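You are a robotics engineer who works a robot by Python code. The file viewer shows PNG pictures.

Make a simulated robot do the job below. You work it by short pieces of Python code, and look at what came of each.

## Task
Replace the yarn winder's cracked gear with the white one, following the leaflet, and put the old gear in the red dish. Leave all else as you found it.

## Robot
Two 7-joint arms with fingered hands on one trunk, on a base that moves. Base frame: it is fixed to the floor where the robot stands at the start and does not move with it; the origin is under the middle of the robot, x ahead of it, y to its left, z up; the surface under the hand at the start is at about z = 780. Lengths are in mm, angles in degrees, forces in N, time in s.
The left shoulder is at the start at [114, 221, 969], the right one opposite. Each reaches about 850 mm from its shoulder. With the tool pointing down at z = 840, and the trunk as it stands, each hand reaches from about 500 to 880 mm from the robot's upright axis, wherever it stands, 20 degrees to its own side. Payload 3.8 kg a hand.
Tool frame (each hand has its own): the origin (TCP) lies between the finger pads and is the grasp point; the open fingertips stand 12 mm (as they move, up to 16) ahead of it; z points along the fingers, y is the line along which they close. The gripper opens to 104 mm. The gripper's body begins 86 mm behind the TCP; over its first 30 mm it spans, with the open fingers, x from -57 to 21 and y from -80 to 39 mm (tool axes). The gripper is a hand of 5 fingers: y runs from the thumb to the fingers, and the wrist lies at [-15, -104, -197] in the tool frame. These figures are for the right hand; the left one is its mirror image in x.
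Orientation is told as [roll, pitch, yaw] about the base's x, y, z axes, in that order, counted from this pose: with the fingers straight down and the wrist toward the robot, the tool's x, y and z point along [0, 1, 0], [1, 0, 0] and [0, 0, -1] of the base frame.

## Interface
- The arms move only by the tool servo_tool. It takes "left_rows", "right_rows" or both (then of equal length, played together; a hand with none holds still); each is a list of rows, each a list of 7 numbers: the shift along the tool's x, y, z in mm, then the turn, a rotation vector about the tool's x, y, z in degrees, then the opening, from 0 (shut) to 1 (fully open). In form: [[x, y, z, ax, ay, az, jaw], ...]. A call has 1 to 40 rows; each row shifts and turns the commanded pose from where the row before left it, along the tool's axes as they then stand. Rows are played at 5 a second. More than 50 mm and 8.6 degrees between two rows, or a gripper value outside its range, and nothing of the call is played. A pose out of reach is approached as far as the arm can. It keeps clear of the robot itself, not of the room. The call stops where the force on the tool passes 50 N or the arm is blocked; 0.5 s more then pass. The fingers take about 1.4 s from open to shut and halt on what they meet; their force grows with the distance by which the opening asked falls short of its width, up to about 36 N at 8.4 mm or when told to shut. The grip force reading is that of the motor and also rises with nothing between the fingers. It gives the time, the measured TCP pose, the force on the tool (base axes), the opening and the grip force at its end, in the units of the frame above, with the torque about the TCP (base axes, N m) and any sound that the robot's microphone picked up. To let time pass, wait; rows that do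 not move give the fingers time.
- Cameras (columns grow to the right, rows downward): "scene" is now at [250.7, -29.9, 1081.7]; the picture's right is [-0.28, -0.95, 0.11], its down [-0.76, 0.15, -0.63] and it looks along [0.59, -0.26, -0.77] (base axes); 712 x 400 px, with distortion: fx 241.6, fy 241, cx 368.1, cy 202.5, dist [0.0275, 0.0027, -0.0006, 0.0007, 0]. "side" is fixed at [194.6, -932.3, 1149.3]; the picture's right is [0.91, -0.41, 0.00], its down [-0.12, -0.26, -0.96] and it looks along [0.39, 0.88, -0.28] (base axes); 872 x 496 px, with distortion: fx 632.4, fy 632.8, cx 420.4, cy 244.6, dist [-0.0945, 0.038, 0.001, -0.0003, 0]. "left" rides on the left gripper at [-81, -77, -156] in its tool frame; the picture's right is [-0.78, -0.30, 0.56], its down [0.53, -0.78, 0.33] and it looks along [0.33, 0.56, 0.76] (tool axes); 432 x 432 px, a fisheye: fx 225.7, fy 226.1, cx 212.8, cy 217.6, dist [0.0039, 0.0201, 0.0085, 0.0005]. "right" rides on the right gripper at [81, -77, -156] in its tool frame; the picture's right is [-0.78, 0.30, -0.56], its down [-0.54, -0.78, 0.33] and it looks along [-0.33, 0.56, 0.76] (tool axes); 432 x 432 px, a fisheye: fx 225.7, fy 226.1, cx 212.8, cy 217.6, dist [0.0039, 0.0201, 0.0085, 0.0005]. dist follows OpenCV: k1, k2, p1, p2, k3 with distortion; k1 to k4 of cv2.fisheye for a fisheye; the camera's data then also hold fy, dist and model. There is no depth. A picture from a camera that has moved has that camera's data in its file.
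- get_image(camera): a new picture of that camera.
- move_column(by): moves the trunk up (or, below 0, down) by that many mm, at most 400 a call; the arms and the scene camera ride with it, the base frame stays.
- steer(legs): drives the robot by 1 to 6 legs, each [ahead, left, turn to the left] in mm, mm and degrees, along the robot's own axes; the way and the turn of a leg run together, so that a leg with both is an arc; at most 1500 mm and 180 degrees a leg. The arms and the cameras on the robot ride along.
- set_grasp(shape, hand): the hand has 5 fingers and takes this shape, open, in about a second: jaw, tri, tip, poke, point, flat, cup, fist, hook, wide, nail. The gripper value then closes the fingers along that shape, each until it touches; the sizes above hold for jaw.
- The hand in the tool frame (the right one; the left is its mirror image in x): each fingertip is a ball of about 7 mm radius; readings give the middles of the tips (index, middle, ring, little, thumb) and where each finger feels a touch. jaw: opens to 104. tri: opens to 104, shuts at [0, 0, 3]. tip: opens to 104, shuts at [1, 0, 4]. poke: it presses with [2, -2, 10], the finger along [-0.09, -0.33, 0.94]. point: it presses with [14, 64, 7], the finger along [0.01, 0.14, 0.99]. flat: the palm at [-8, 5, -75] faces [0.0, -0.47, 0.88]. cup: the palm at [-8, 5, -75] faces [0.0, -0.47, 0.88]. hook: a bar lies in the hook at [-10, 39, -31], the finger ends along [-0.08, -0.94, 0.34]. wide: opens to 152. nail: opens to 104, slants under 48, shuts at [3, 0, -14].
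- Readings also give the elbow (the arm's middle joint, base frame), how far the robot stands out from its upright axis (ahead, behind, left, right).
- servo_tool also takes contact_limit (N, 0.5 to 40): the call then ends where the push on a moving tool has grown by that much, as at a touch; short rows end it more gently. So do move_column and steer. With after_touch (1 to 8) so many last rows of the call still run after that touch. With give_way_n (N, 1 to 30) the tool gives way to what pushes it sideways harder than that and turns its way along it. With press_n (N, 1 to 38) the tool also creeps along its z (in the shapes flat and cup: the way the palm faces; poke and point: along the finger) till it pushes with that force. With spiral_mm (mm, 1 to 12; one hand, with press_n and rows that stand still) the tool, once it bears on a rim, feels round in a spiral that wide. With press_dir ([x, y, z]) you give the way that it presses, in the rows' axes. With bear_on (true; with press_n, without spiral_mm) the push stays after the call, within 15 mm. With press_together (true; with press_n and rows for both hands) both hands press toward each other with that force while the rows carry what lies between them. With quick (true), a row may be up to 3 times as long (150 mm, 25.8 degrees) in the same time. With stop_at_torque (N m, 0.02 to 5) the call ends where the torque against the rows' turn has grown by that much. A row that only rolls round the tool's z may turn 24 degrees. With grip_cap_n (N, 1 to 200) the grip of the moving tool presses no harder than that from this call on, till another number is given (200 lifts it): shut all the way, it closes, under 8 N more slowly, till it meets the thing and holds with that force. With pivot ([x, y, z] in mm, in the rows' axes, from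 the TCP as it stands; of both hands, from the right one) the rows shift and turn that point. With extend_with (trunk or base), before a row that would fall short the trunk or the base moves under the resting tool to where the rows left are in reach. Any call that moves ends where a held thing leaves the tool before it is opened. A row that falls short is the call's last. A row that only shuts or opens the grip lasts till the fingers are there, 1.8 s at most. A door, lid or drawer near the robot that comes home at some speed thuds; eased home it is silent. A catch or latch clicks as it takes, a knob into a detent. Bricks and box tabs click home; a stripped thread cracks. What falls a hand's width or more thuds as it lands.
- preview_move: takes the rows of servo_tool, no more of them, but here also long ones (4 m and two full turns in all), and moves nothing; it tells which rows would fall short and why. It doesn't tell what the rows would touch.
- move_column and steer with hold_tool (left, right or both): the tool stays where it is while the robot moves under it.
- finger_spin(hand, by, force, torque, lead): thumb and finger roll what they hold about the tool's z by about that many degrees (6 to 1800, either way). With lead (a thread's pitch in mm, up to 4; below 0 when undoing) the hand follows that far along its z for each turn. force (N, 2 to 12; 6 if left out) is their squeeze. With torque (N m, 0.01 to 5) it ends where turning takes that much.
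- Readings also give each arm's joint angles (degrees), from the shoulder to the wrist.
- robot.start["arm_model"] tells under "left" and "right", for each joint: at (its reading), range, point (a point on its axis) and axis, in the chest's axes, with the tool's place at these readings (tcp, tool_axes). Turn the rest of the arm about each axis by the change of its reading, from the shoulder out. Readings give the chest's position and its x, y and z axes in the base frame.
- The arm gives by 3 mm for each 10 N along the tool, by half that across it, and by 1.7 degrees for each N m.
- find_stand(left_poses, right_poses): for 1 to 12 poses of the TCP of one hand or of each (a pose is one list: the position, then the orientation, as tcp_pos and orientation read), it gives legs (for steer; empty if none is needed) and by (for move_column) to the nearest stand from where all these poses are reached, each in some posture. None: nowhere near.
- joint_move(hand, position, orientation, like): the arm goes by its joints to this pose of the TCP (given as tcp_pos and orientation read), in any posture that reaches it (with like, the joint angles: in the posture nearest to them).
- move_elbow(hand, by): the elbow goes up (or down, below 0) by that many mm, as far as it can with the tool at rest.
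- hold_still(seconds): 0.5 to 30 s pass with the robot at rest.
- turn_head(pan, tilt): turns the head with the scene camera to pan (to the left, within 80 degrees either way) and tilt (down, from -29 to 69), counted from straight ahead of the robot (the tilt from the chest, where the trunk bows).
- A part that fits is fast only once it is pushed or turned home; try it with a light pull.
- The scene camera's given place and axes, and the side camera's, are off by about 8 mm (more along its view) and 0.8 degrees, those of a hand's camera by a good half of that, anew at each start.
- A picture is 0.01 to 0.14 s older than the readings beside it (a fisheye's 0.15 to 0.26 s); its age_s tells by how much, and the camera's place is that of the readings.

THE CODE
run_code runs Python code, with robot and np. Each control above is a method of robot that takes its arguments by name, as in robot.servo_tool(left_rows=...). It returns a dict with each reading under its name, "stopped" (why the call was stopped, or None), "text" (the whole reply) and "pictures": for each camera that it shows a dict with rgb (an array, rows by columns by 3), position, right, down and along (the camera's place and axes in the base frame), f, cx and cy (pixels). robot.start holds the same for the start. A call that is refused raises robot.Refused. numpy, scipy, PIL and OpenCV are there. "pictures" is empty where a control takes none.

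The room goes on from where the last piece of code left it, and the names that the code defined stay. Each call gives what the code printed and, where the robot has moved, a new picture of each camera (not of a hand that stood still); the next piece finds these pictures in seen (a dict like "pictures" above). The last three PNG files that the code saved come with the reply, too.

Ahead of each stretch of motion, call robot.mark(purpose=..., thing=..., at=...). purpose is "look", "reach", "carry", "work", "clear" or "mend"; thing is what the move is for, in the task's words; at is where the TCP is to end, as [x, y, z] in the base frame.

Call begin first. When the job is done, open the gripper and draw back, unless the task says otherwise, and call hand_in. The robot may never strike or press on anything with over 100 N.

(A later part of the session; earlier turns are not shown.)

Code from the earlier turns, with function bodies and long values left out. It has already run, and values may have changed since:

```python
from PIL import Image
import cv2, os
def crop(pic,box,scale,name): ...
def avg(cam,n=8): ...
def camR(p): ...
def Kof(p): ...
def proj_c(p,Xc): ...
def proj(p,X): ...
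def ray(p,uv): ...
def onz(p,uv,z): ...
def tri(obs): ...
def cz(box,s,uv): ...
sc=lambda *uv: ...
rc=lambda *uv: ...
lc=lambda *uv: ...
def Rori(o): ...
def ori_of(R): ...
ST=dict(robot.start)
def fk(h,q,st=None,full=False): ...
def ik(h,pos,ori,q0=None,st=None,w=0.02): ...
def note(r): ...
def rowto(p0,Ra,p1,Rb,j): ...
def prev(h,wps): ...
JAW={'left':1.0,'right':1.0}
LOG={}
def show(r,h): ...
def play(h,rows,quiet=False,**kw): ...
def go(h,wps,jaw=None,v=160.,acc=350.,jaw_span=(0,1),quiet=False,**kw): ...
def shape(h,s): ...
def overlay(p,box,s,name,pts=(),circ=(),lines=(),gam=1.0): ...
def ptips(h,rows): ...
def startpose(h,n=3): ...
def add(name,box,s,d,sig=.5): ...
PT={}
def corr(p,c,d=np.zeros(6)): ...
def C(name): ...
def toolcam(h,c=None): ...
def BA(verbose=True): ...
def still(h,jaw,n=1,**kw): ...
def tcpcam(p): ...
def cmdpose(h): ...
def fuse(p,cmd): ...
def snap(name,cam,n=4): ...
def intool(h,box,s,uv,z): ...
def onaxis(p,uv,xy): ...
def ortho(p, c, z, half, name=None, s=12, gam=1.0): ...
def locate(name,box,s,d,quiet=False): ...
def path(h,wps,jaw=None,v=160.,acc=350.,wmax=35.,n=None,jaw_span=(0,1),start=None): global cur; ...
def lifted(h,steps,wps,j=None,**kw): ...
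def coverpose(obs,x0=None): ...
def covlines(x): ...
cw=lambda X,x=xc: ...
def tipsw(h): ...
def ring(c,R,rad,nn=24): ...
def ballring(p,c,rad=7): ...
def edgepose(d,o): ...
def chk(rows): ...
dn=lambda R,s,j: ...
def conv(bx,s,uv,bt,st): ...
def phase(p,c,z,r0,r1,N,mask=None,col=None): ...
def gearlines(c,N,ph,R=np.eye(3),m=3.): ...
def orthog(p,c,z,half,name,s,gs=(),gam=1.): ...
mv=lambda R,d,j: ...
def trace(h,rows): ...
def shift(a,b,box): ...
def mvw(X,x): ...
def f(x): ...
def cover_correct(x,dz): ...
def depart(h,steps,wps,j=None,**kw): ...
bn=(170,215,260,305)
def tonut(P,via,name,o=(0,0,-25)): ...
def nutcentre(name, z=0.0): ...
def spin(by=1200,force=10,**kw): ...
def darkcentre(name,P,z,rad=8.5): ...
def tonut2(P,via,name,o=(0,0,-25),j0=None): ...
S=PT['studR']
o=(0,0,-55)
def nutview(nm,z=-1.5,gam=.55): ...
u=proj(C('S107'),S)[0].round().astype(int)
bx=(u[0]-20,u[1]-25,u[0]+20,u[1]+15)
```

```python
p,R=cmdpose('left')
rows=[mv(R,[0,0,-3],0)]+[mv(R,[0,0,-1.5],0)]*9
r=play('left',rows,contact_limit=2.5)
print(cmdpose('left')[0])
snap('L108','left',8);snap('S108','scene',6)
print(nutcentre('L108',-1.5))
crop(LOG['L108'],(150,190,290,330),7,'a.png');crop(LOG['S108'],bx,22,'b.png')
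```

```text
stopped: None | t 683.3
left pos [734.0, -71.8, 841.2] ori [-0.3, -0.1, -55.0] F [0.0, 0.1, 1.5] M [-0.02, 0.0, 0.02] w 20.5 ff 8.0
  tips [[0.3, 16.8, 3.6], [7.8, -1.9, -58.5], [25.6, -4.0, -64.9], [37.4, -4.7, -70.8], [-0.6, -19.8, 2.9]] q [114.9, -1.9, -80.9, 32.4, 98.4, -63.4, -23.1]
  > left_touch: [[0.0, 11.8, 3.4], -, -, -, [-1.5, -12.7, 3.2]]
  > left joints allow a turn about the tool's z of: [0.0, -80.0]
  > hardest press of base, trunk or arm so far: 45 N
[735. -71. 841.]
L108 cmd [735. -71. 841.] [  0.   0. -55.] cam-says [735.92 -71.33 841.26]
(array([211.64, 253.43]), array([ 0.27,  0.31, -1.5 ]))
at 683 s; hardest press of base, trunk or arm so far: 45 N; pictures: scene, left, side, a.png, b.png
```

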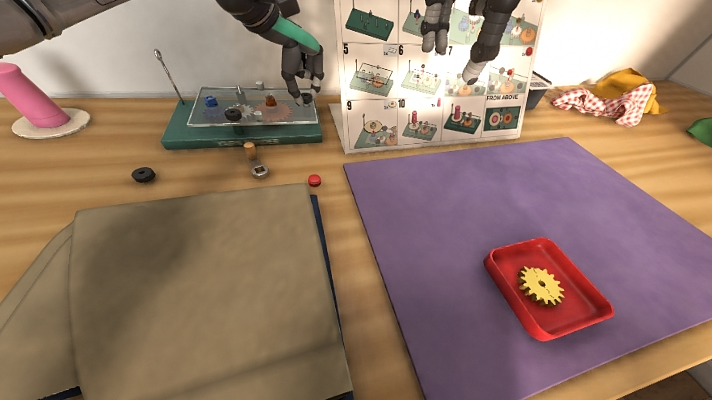

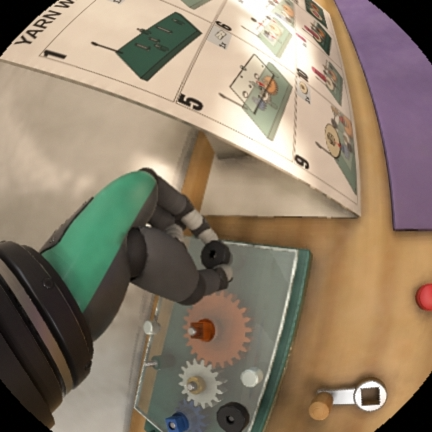

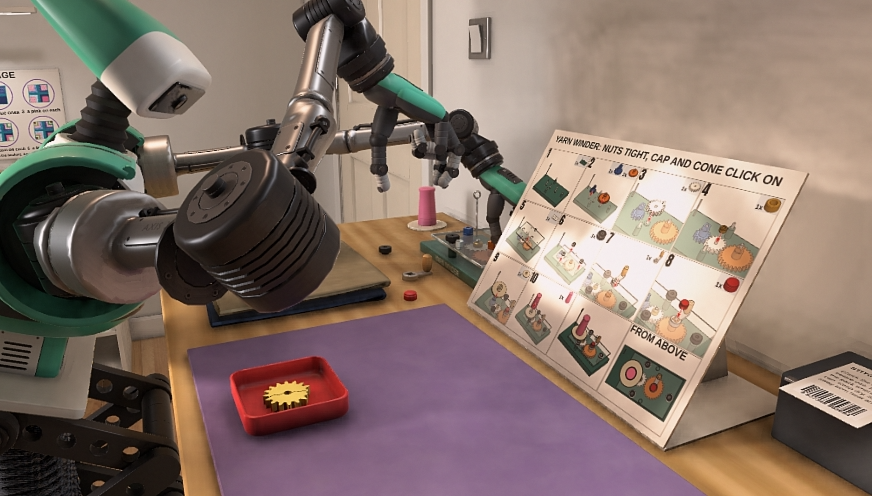

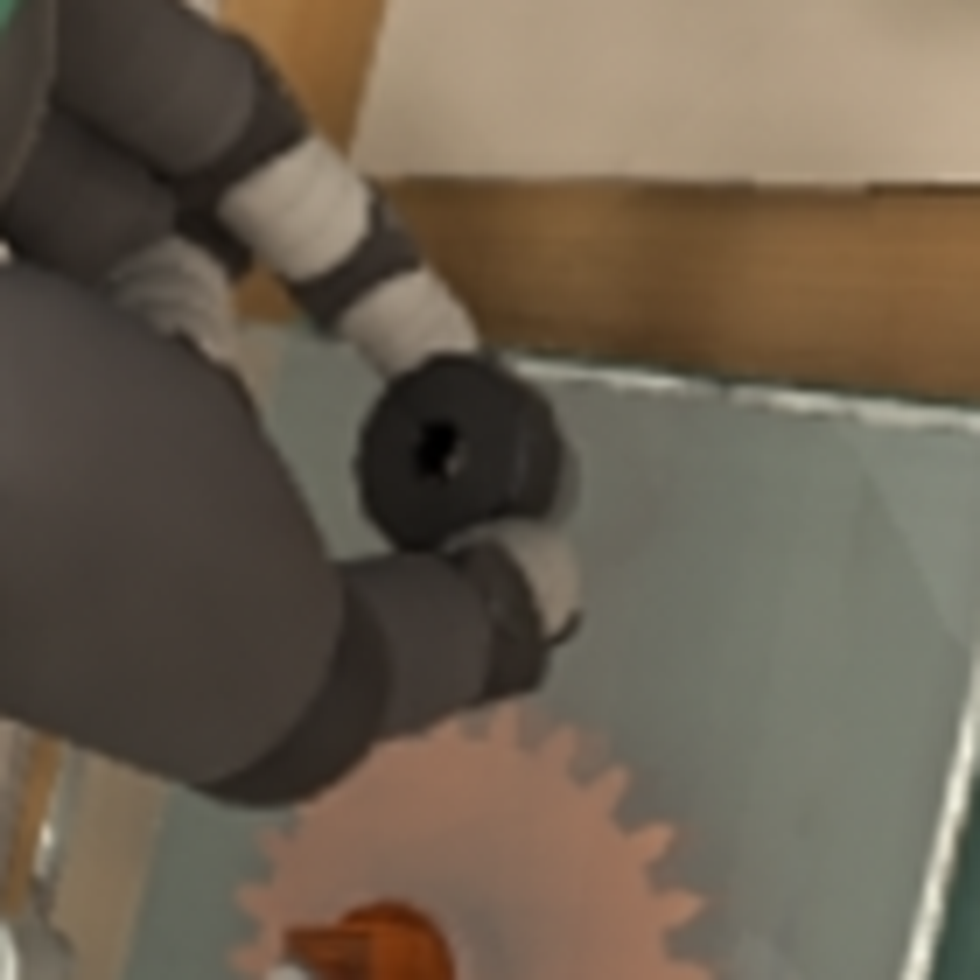

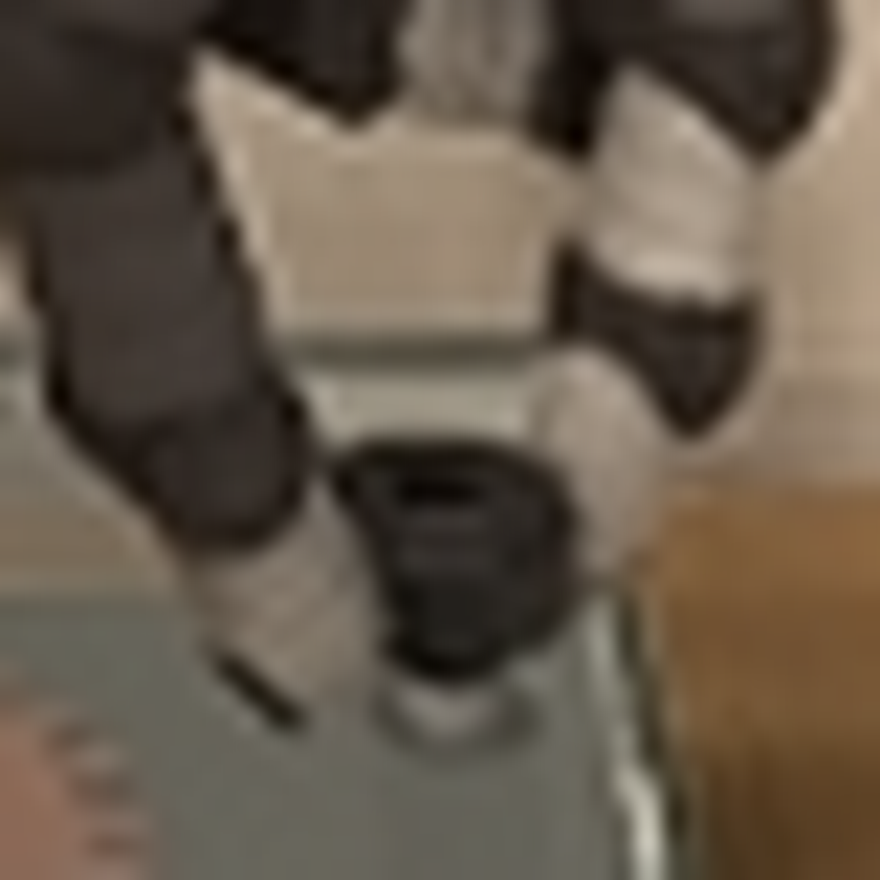

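```python
robot.mark(purpose='work',thing='thumb nut',at=[735.,-71.,841.])
r=spin()
snap('L109','left',8);snap('S109','scene',6);print(nutcentre('L109',0))
if not r['stopped']:
    r=spin(by=440)
snap('L110','left',8);snap('S110','scene',6);print(nutcentre('L110',0))
def strip(names,box,s,file,gam=.7):
    ims=[np.array(Image.fromarray(LOG[k]['rgb']).crop(box).resize((int((box[2]-box[0])*s),int((box[3]-box[1])*s)),Image.BICUBIC)) for k in names]
    W=(255*(np.hstack(ims)/255.)**gam).astype(np.uint8);W[::int(5*s),::5]=(0,255,0);Image.fromarray(W).save(file)
strip(['L108','L109','L110'],(192,232,240,280),10,'a.png',.55)
strip(['0scene','S108','S109','S110'],(294,85,320,113),14,'b.png')
```

```text
stopped: None | ['time: 707.7', 'left_tcp_pos: [734.5, -71.4, 840.5]', 'left_orientation: [-0.3, -0.1, -55.0]', 'left_ft_force: [0.1, 0.2, 0.4]', 'left_moment: [-0.02, 0.02, 0.02]', 'left_gripper_width: 25.5', 'left_finger_force: 0.0', 'left_fingertips: [[-6.3, 19.8, 4.3], [9.1, -3.9, -51.1], [24.9, -5.4, -59.5], [35.7, -6.8, -65.2], [5.7, -21.0, 2.5]]', 'hardest press of base, trunk or arm so far: 45 N', 'fingers rolled: 468.0', 'strokes: 12']
L109 cmd [734.85 -71.   841.  ] [ -0.02   0.01 -55.01] cam-says [736.04 -71.02 840.41]
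(array([211.87, 253.48]), array([0.85, 0.94, 0.  ]))
stopped: it turns too hard, or the strokes slip, at about 0.16 N m | ['time: 732.4', 'left_tcp_pos: [734.4, -71.5, 840.5]', 'left_orientation: [-0.3, -0.1, -55.0]', 'left_ft_force: [-0.5, 0.3, -0.2]', 'left_mean force: [-0.77, 1.41, 0.03]', 'left_moment: [0.01, 0.01, 0.01]', 'left_gripper_width: 24.7', 'left_finger_force: 0.1', 'left_fingertips: [[-6.3, 19.8, 4.3], [9.3, -3.0, -50.8], [24.9, -5.4, -59.5], [35.9, -7.5, -66.1], [6.8, -20.1, 3.9]]', 'hardest press of base, trunk or arm so far: 45 N', 'fingers rolled: 392.0', 'strokes: 11', 'stopped: it turns too hard, or the strokes slip, at about 0.16 N m']
L110 cmd [734.85 -71.   841.  ] [ -0.01   0.   -55.01] cam-says [736.03 -71.14 840.41]
(array([212.19, 253.63]), array([0.61, 0.67, 0.  ]))
at 732 s; hardest press of base, trunk or arm so far: 45 N; pictures: scene, left, side, a.png, b.png
```

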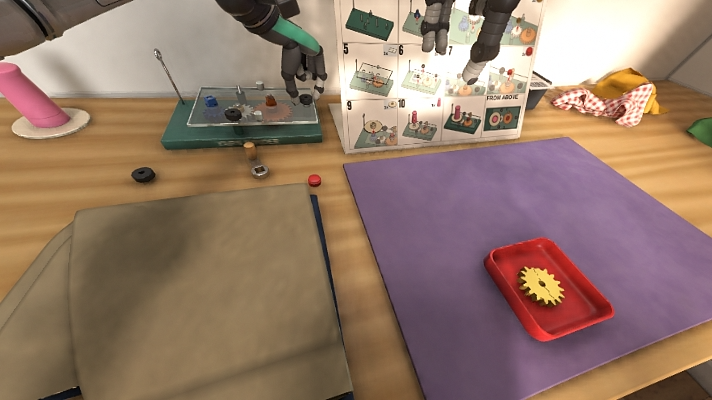

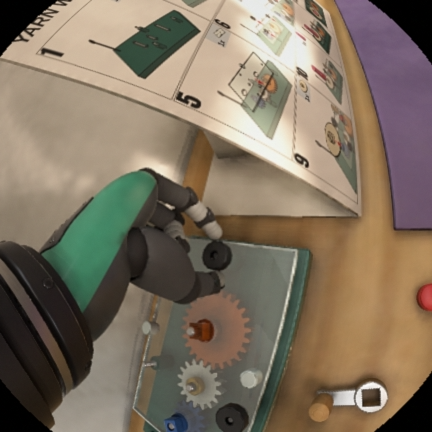

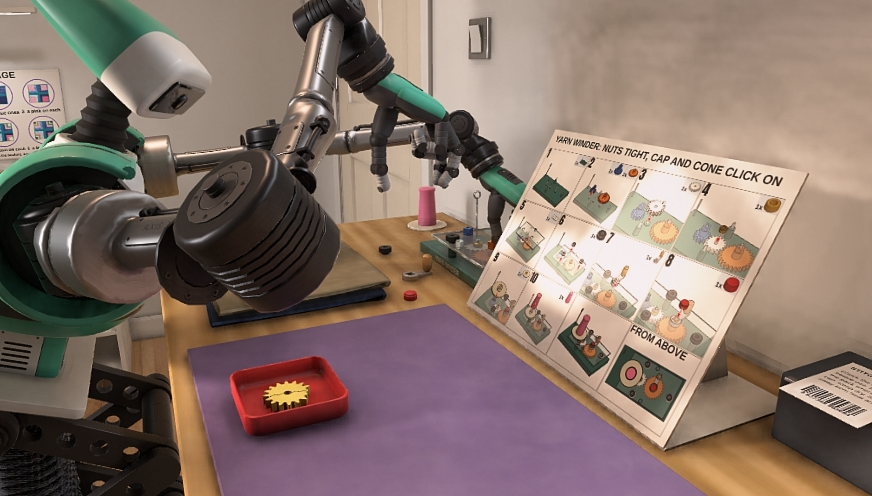

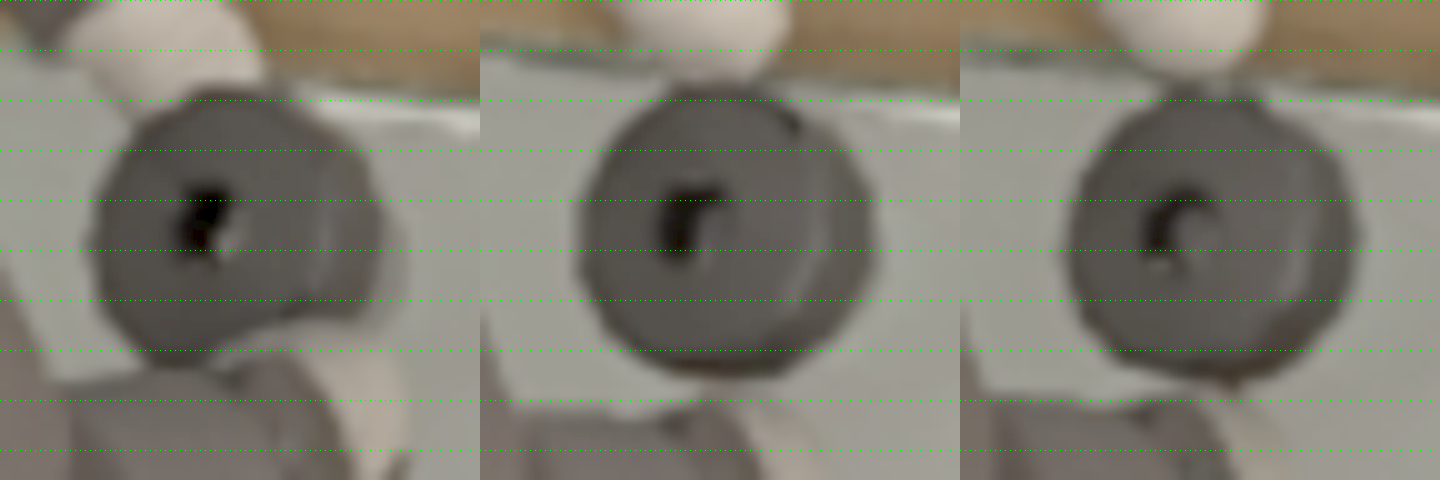

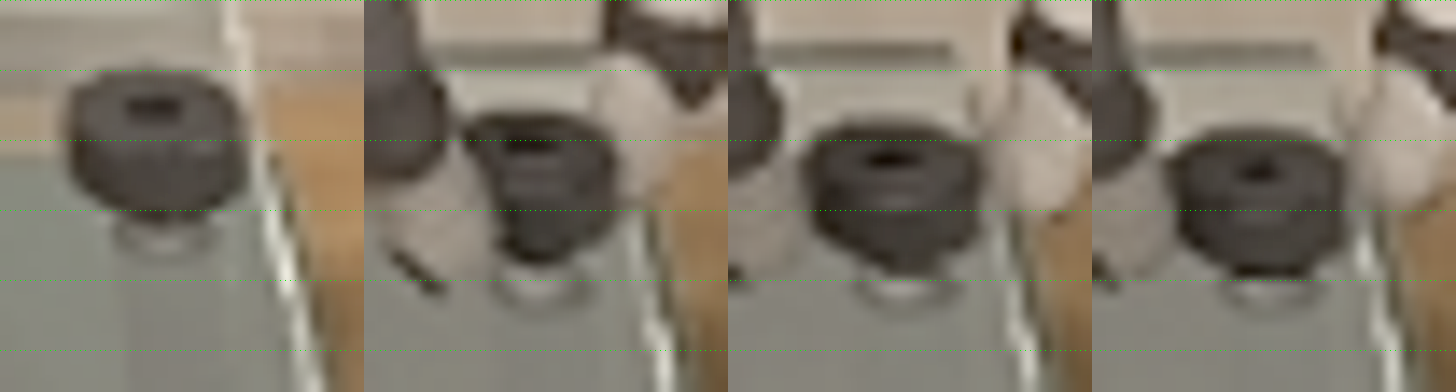

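```python
JAW['left']=0.24
robot.mark(purpose='reach',thing='thumb nut',at=[605.,189.,793.4])
still('left',0.36,1,quiet=True);assert ST['left_gripper_width']>32
tonut2((605,189.2),[((722,-45,876),(0,0,-52)),((660,90,876),(0,0,-35)),((612,178,848),(0,0,-25))],'L111',j0=0.36)
```

```text
stopped: None | t 736.7
left pos [605.0, 188.0, 809.8] ori [-0.1, 0.1, -25.2] F [0.6, 0.1, 0.2] M [0.02, 0.0, 0.02] w 34.2 ff 0.1
  tips [[0.5, 25.8, 4.3], [8.4, -4.6, -47.0], [25.0, -7.4, -54.2], [37.3, -8.6, -61.8], [0.0, -25.7, 3.2]] q [116.0, 62.7, -89.6, 109.7, 78.6, -59.4, 25.7]
  > left joints allow a turn about the tool's z of: [170.0, -170.0]
  > hardest press of base, trunk or arm so far: 45 N
stopped: None | t 738.2
left pos [605.9, 190.3, 794.2] ori [-0.1, 0.1, -25.2] F [-0.6, -0.3, -0.7] M [0.01, -0.02, 0.01] w 34.2 ff 0.1
  tips [[0.5, 25.8, 4.3], [8.4, -4.6, -47.0], [25.0, -7.4, -54.2], [37.3, -8.6, -61.8], [0.0, -25.7, 3.2]] q [114.1, 63.0, -90.2, 109.9, 76.8, -57.5, 26.0]
  > left joints allow a turn about the tool's z of: [170.0, -170.0]
  > hardest press of base, trunk or arm so far: 45 N
L111 cmd [604.65 189.3  794.  ] [  0.    -0.03 -24.99] cam-says [604.71 189.98 792.77]
(array([212.86, 253.29]), array([-0.7 , -0.02, -1.2 ]))
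at 738 s; hardest press of base, trunk or arm so far: 45 N; pictures: scene, left, side, a.png
```

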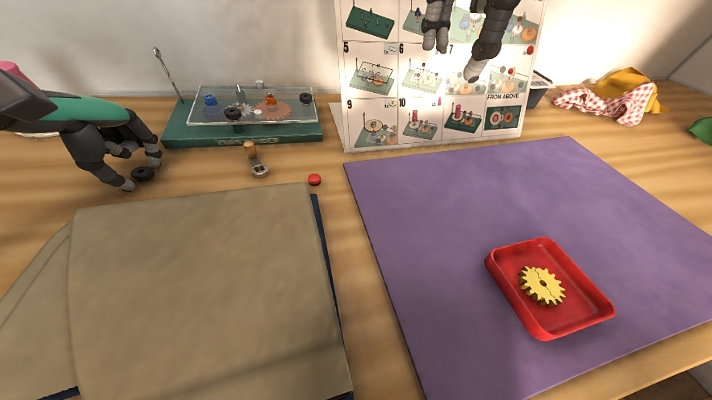

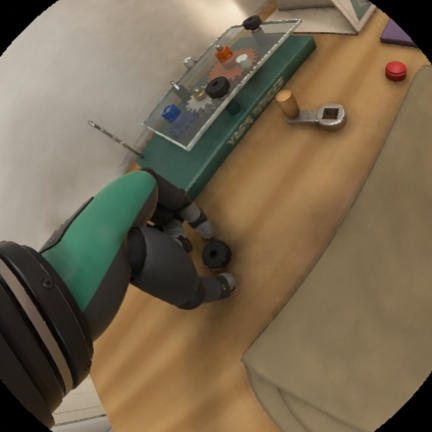

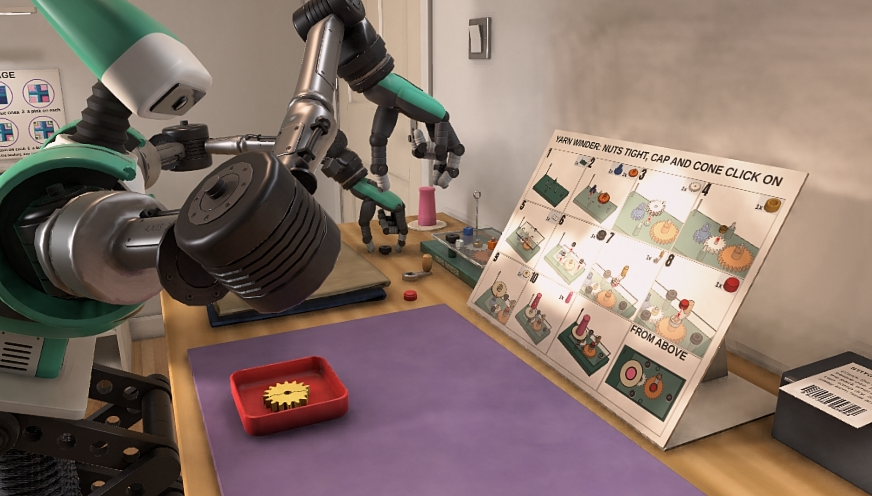

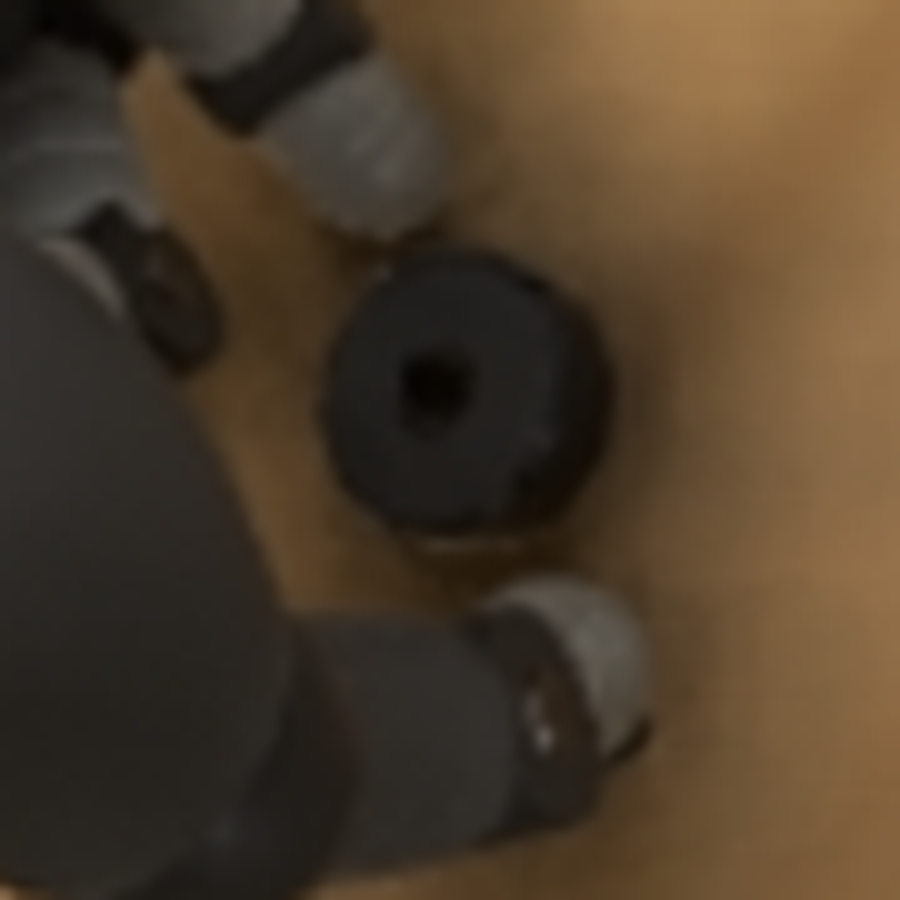

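```python
r=play('left',[[-0.6,0,0.6,0,0,0,0],[0,0,0,0,0,0,0]],grip_cap_n=8,quiet=True)
r=still('left',0,1,quiet=True) if ST['left_finger_force']<6 else r
print(ST['left_gripper_width'],ST['left_finger_force'],ST.get('left_touch'))
assert 17<ST['left_gripper_width']<27
S=PT['studB']
robot.mark(purpose='carry',thing='thumb nut',at=[float(S[0]),float(S[1]),842.])
o=(0,0,-12)
r=depart('left',[3,7],[((616,174,852),(0,0,-23)),((700,80,880),(0,0,-16)),((S[0]-10,S[1]+1,874),o),((S[0],S[1],857),o)],j=0,v=160,acc=300)
still('left',0,2,quiet=True)
snap('L112','left',8);snap('S112','scene',6);snap('D112','side',4)
print(nutcentre('L112',-1.5));nutview('L112')
u=proj(C('S112'),S)[0].round().astype(int);bx=(u[0]-20,u[1]-25,u[0]+20,u[1]+15);print(bx)
overlay(C('S112'),bx,22,'b.png',pts=[S],lines=[((S[0],S[1],827),(S[0],S[1],858))],gam=.7)
u=proj(C('D112'),S)[0].round().astype(int);bx2=(u[0]-20,u[1]-25,u[0]+20,u[1]+15);print(bx2)
overlay(C('D112'),bx2,22,'c.png',pts=[S],lines=[((S[0],S[1],827),(S[0],S[1],858))],gam=.7)
```

```text
20.6 8.0 [[0.6, 13.6, 3.7], None, None, None, [0.0, -11.2, 3.3]]
stopped: None | t 743.2
left pos [790.3, 53.4, 857.4] ori [-0.1, 0.1, -12.0] F [0.5, -0.7, 0.2] M [0.02, -0.03, 0.01] w 20.9 ff 8.3
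  tips [[-0.4, 17.5, 4.2], [7.8, -1.7, -57.3], [25.2, -3.7, -65.4], [36.5, -5.0, -72.0], [-1.1, -16.7, 3.0]] q [116.9, 9.3, -86.1, 41.4, 76.8, -63.2, 22.8]
  > left_touch: [[0.2, 14.0, 4.1], -, -, -, [-0.7, -10.6, 3.0]]
  > left joints allow a turn about the tool's z of: [30.0, -40.0]
  > hardest press of base, trunk or arm so far: 45 N
L112 cmd [791.4  53.5 857. ] [ -0.01   0.02 -12.  ] cam-says [792.03  54.22 857.16]
(array([210.56, 251.92]), array([ 0.77,  2.06, -1.5 ]))
(np.int64(218), np.int64(64), np.int64(258), np.int64(104))
(np.int64(482), np.int64(205), np.int64(522), np.int64(245))
at 744 s; hardest press of base, trunk or arm so far: 45 N; pictures: scene, left, side, a.png, b.png, c.png
```

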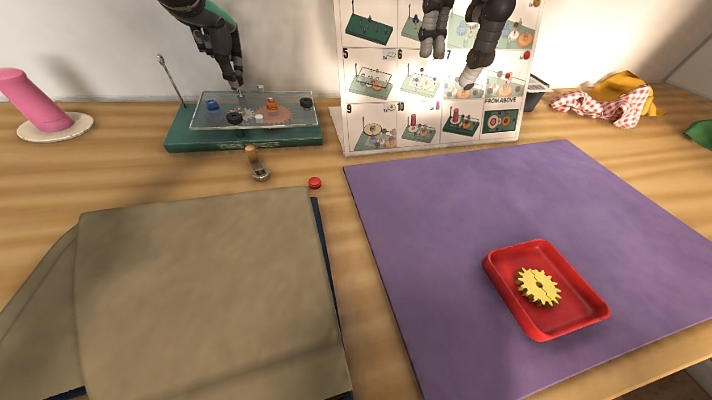

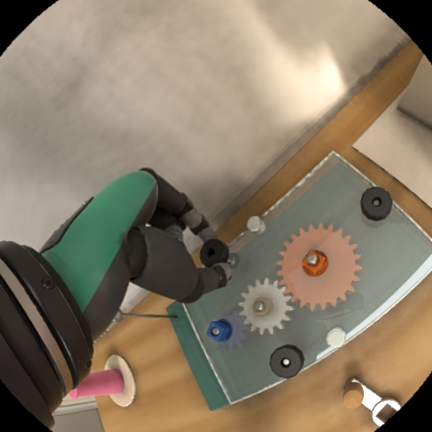

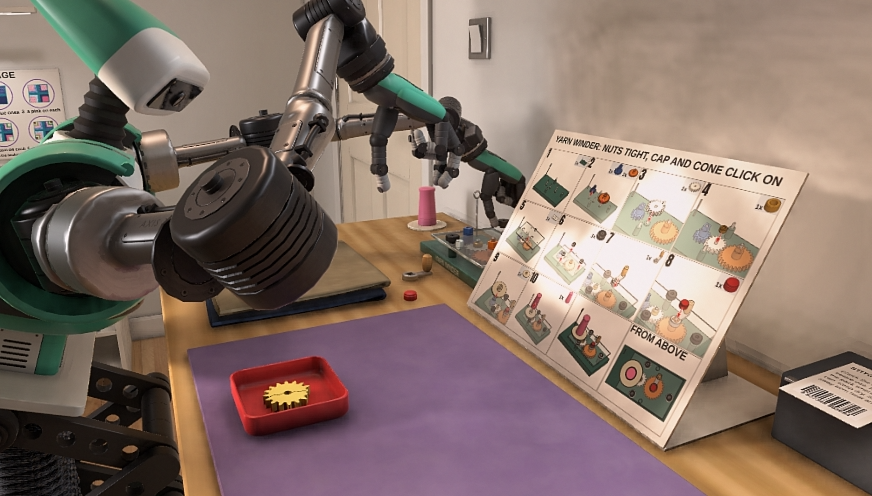

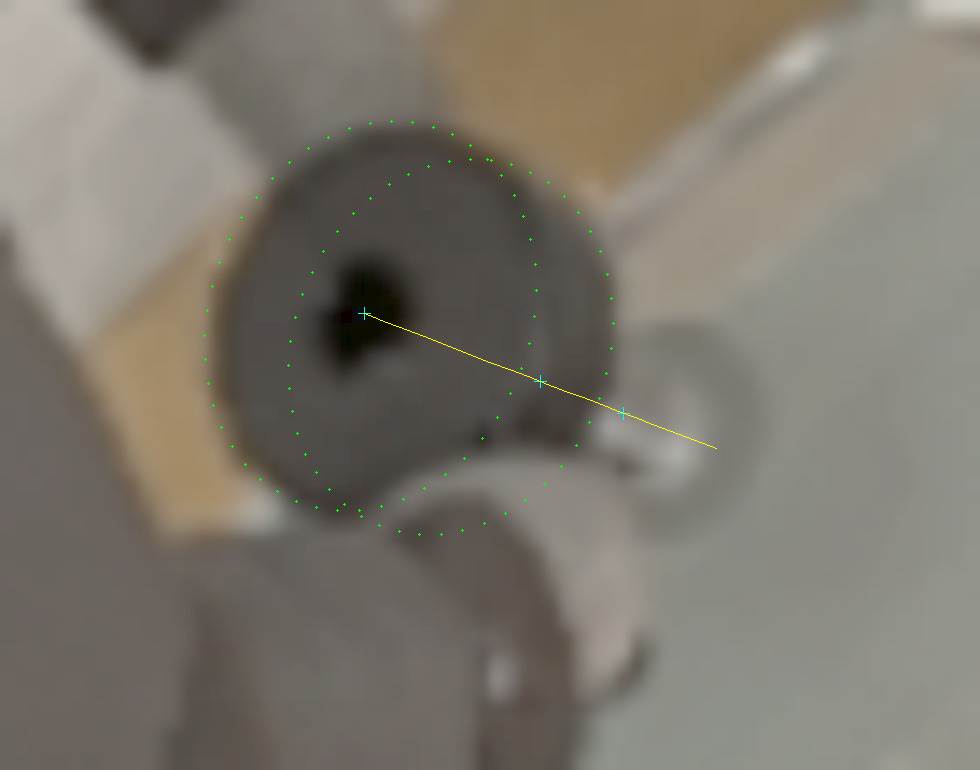

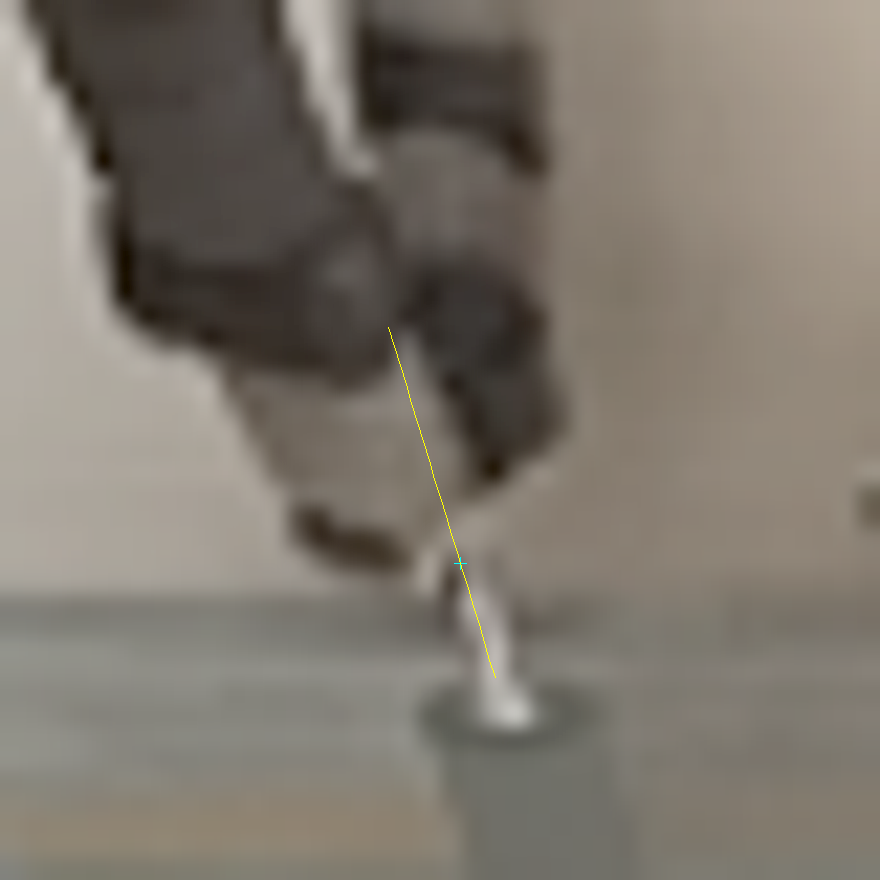

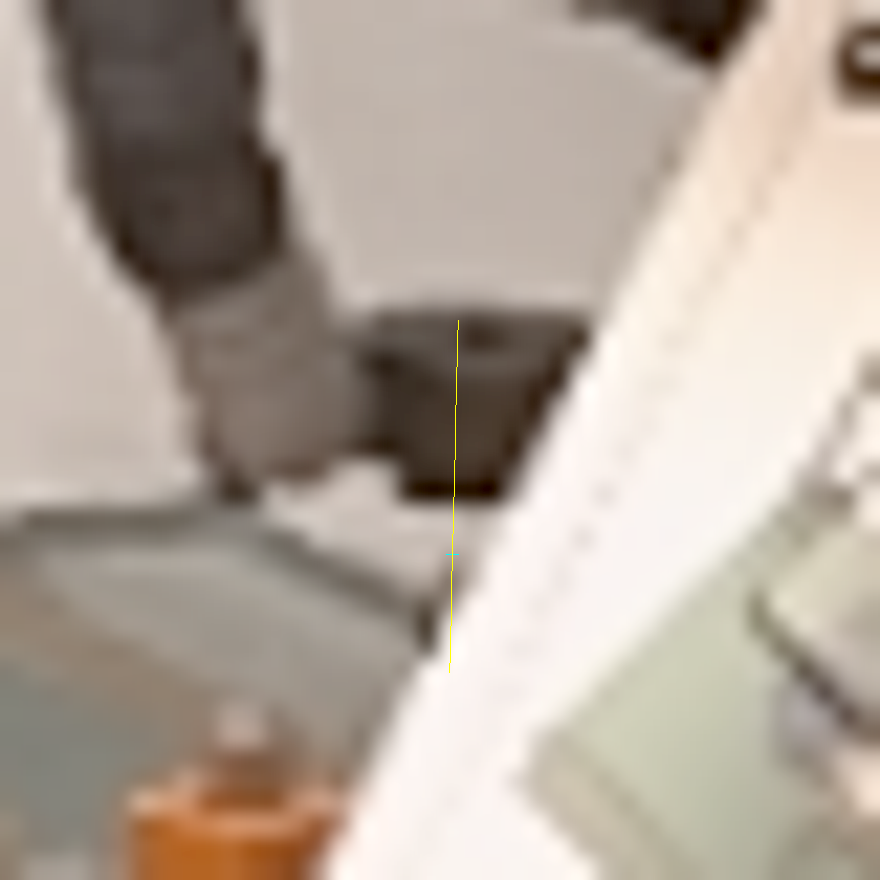

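```python
p,R=cmdpose('left')
rows=[[-0.9,-1.6,2,0,0,0,0]]+[mv(R,[0,0,-1.5],0)]*9+[mv(R,[0,0,-0.8],0)]
r=play('left',rows,contact_limit=2.5)
print(cmdpose('left')[0])
snap('L113','left',8);snap('S113','scene',6);snap('D113','side',4)
print(nutcentre('L113',-1.5))
crop(LOG['L113'],(150,190,290,330),7,'a.png');crop(LOG['S113'],bx,22,'b.png');crop(LOG['D113'],bx2,22,'c.png')
```

```text
stopped: stopped in row 11 (left hand): the force on the tool changed by as much as was asked; the commanded pose now lies on the row's line, as far along as the tool got | t 746.3
left pos [789.0, 52.7, 842.0] ori [-0.1, 0.1, -12.0] F [0.6, -0.2, -0.7] M [-0.03, -0.04, -0.01] w 20.9 ff 7.9
  tips [[-0.4, 17.5, 4.2], [7.8, -1.7, -57.3], [25.2, -3.7, -65.4], [36.5, -5.0, -72.0], [0.0, -15.8, 3.4]] q [115.6, 10.4, -86.4, 43.8, 75.5, -62.0, 24.4]
  > left_touch: [[-0.2, 14.0, 3.6], -, -, -, [0.1, -10.9, 3.5]]
  > left joints allow a turn about the tool's z of: [30.0, -40.0]
  > hardest press of base, trunk or arm so far: 45 N
  > stopped in row 11 (left hand): the force on the tool changed by as much as was asked; the commanded pose now lies on the row's line, as far along as the tool got
[789.5  53.  843. ]
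L113 cmd [789.5  53.  843. ] [ -0.     0.02 -12.  ] cam-says [789.56  53.82 841.12]
(array([210.02, 251.77]), array([ 1.22,  2.46, -1.5 ]))
at 746 s; hardest press of base, trunk or arm so far: 45 N; pictures: scene, left, side, a.png, b.png, c.png
```

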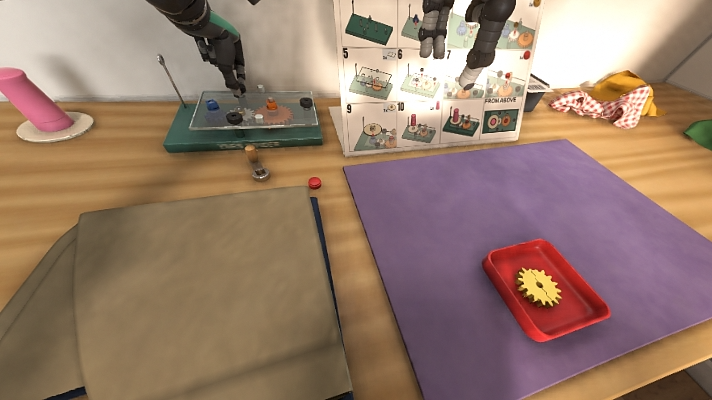

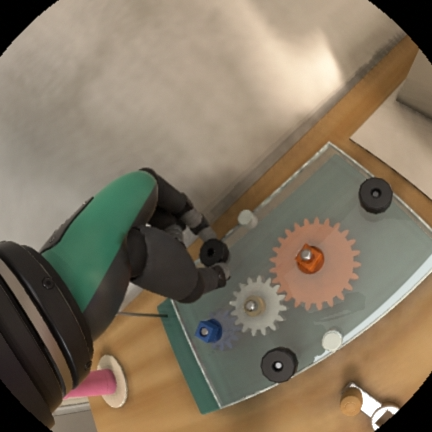

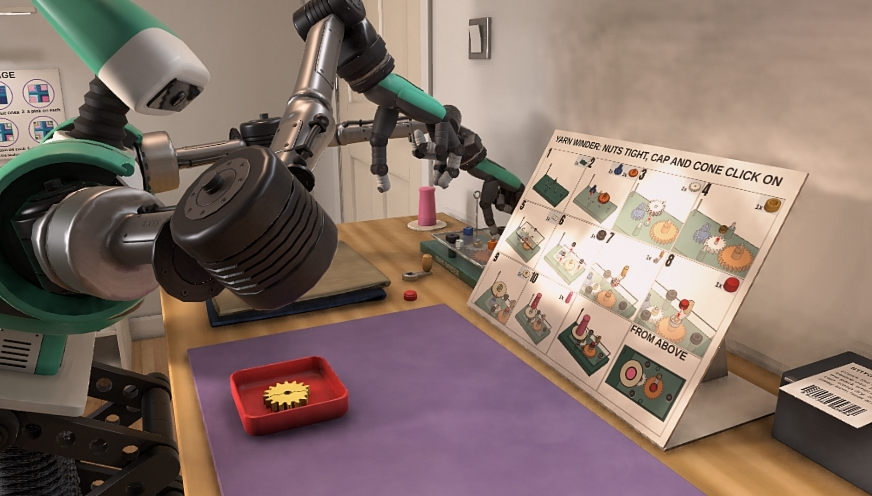

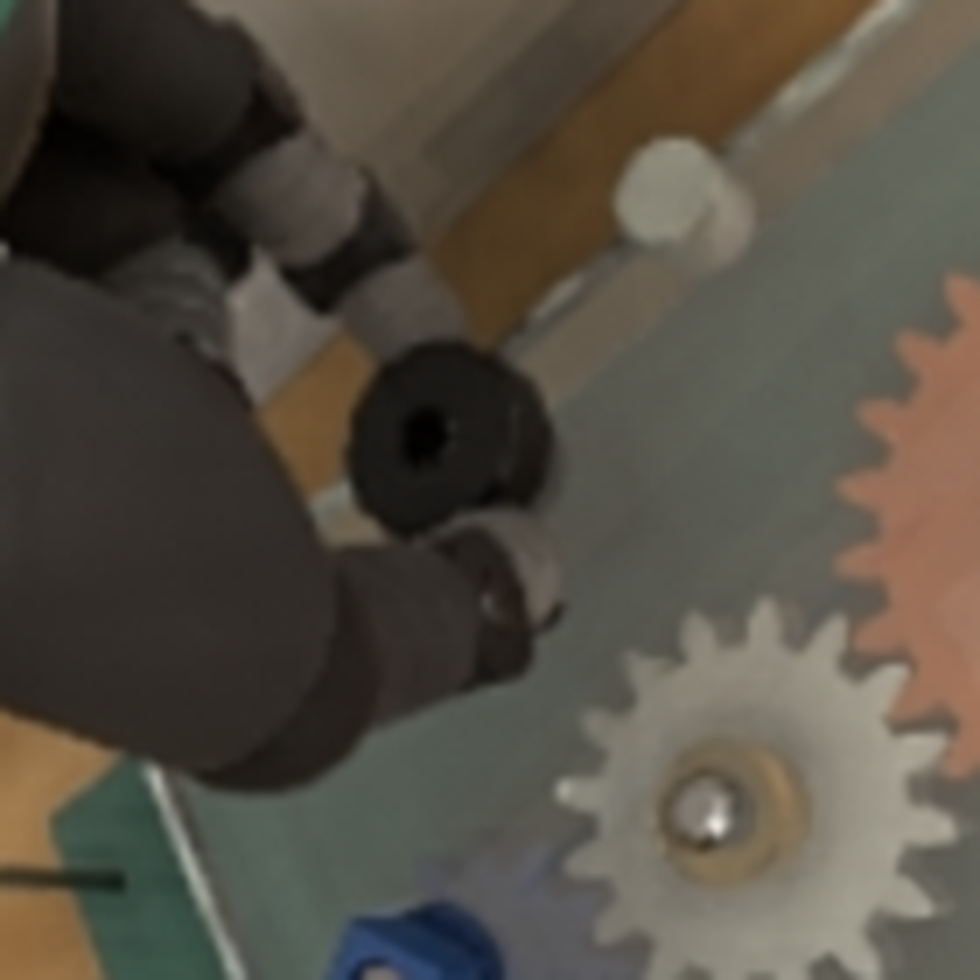

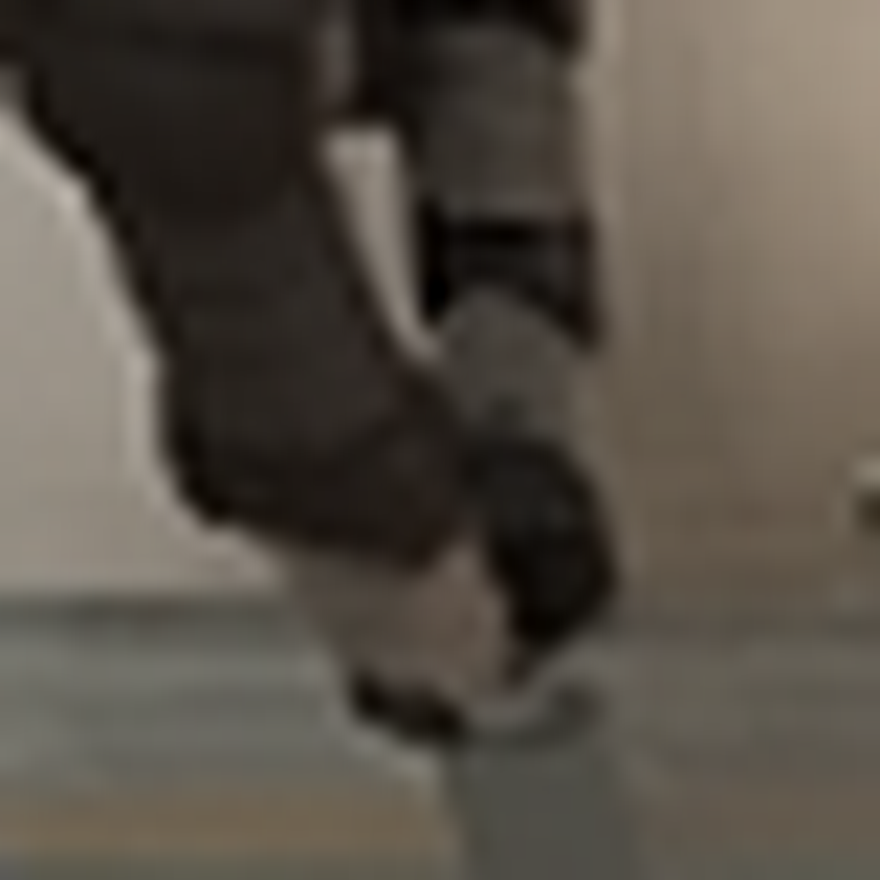

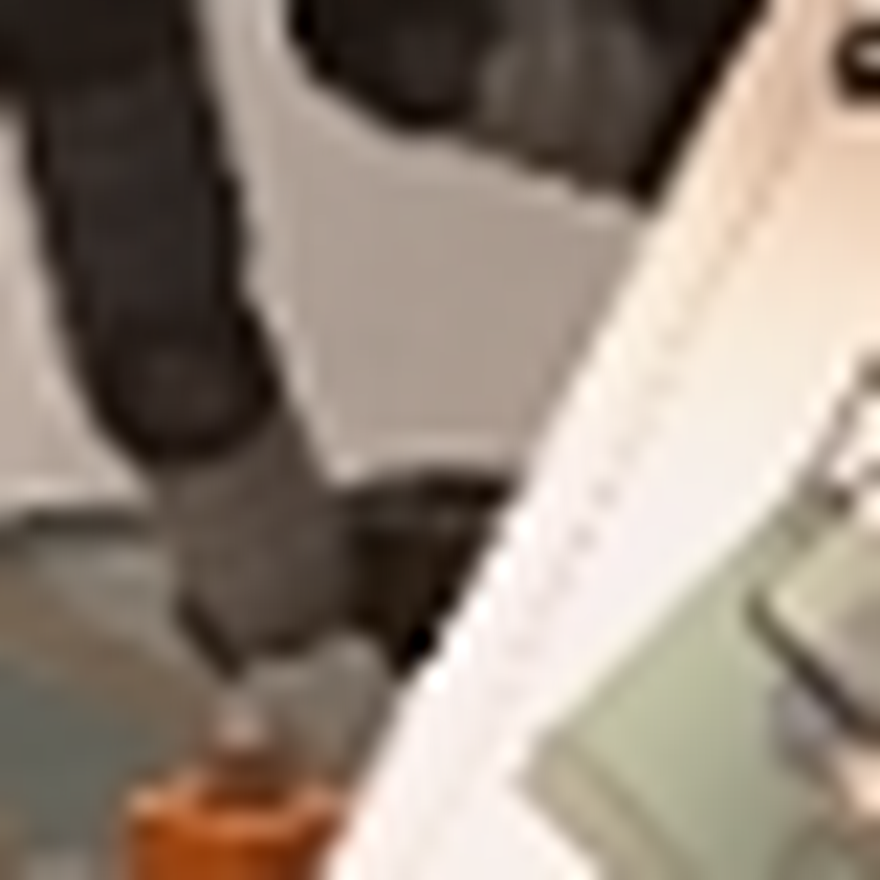

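```python
robot.mark(purpose='work',thing='thumb nut',at=[789.5,53.,842.])
r=play('left',[[0,0,1.0,0,0,0,0]],quiet=True);print(ST['left_ft_force'])
r=spin()
snap('L114','left',8);snap('S114','scene',6);snap('D114','side',4);print(nutcentre('L114',0))
if not r['stopped']:
    r=spin(by=520)
snap('L115','left',8);snap('S115','scene',6);snap('D115','side',4);print(nutcentre('L115',0))
strip(['L113','L114','L115'],(192,232,240,280),10,'a.png',.55)
strip(['0side','D113','D114','D115'],(490,218,512,242),16,'b.png')
```

```text
[2.4, 0.4, 0.4]
stopped: None | ['time: 771.1', 'left_tcp_pos: [789.9, 52.6, 841.6]', 'left_orientation: [-0.1, 0.1, -12.0]', 'left_ft_force: [0.8, -0.4, -0.6]', 'left_moment: [0.02, -0.03, 0.0]', 'left_gripper_width: 21.8', 'left_finger_force: 0.1', 'left_fingertips: [[-7.9, 21.2, 4.0], [7.5, -3.1, -50.7], [24.4, -5.4, -59.1], [37.3, -5.8, -65.1], [9.2, -17.3, 4.6]]', 'hardest press of base, trunk or arm so far: 45 N', 'fingers rolled: 474.0', 'strokes: 12']
L114 cmd [789.55  53.1  842.  ] [  0.     0.03 -12.01] cam-says [789.3   52.62 840.67]
(array([209.87, 251.58]), array([2.08, 3.52, 0.  ]))
stopped: it turns too hard, or the strokes slip, at about 0.15 N m | ['time: 794.0', 'left_tcp_pos: [790.0, 52.8, 841.7]', 'left_orientation: [-0.1, 0.1, -11.9]', 'left_ft_force: [0.4, 0.4, 0.1]', 'left_mean force: [0.24, -1.18, -0.06]', 'left_moment: [0.02, 0.01, 0.01]', 'left_gripper_width: 24.5', 'left_finger_force: 0.1', 'left_fingertips: [[-7.9, 21.2, 4.0], [9.7, -3.2, -51.1], [24.6, -5.9, -57.6], [36.0, -7.4, -65.9], [7.1, -18.3, 3.7]]', 'hardest press of base, trunk or arm so far: 45 N', 'fingers rolled: 389.0', 'strokes: 10', 'stopped: it turns too hard, or the strokes slip, at about 0.15 N m']
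L115 cmd [789.55  53.05 842.  ] [  0.     0.03 -12.  ] cam-says [789.39  52.87 840.78]
(array([210.64, 251.54]), array([1.36, 3.15, 0.  ]))
at 794 s; hardest press of base, trunk or arm so far: 45 N; pictures: scene, left, side, a.png, b.png
```

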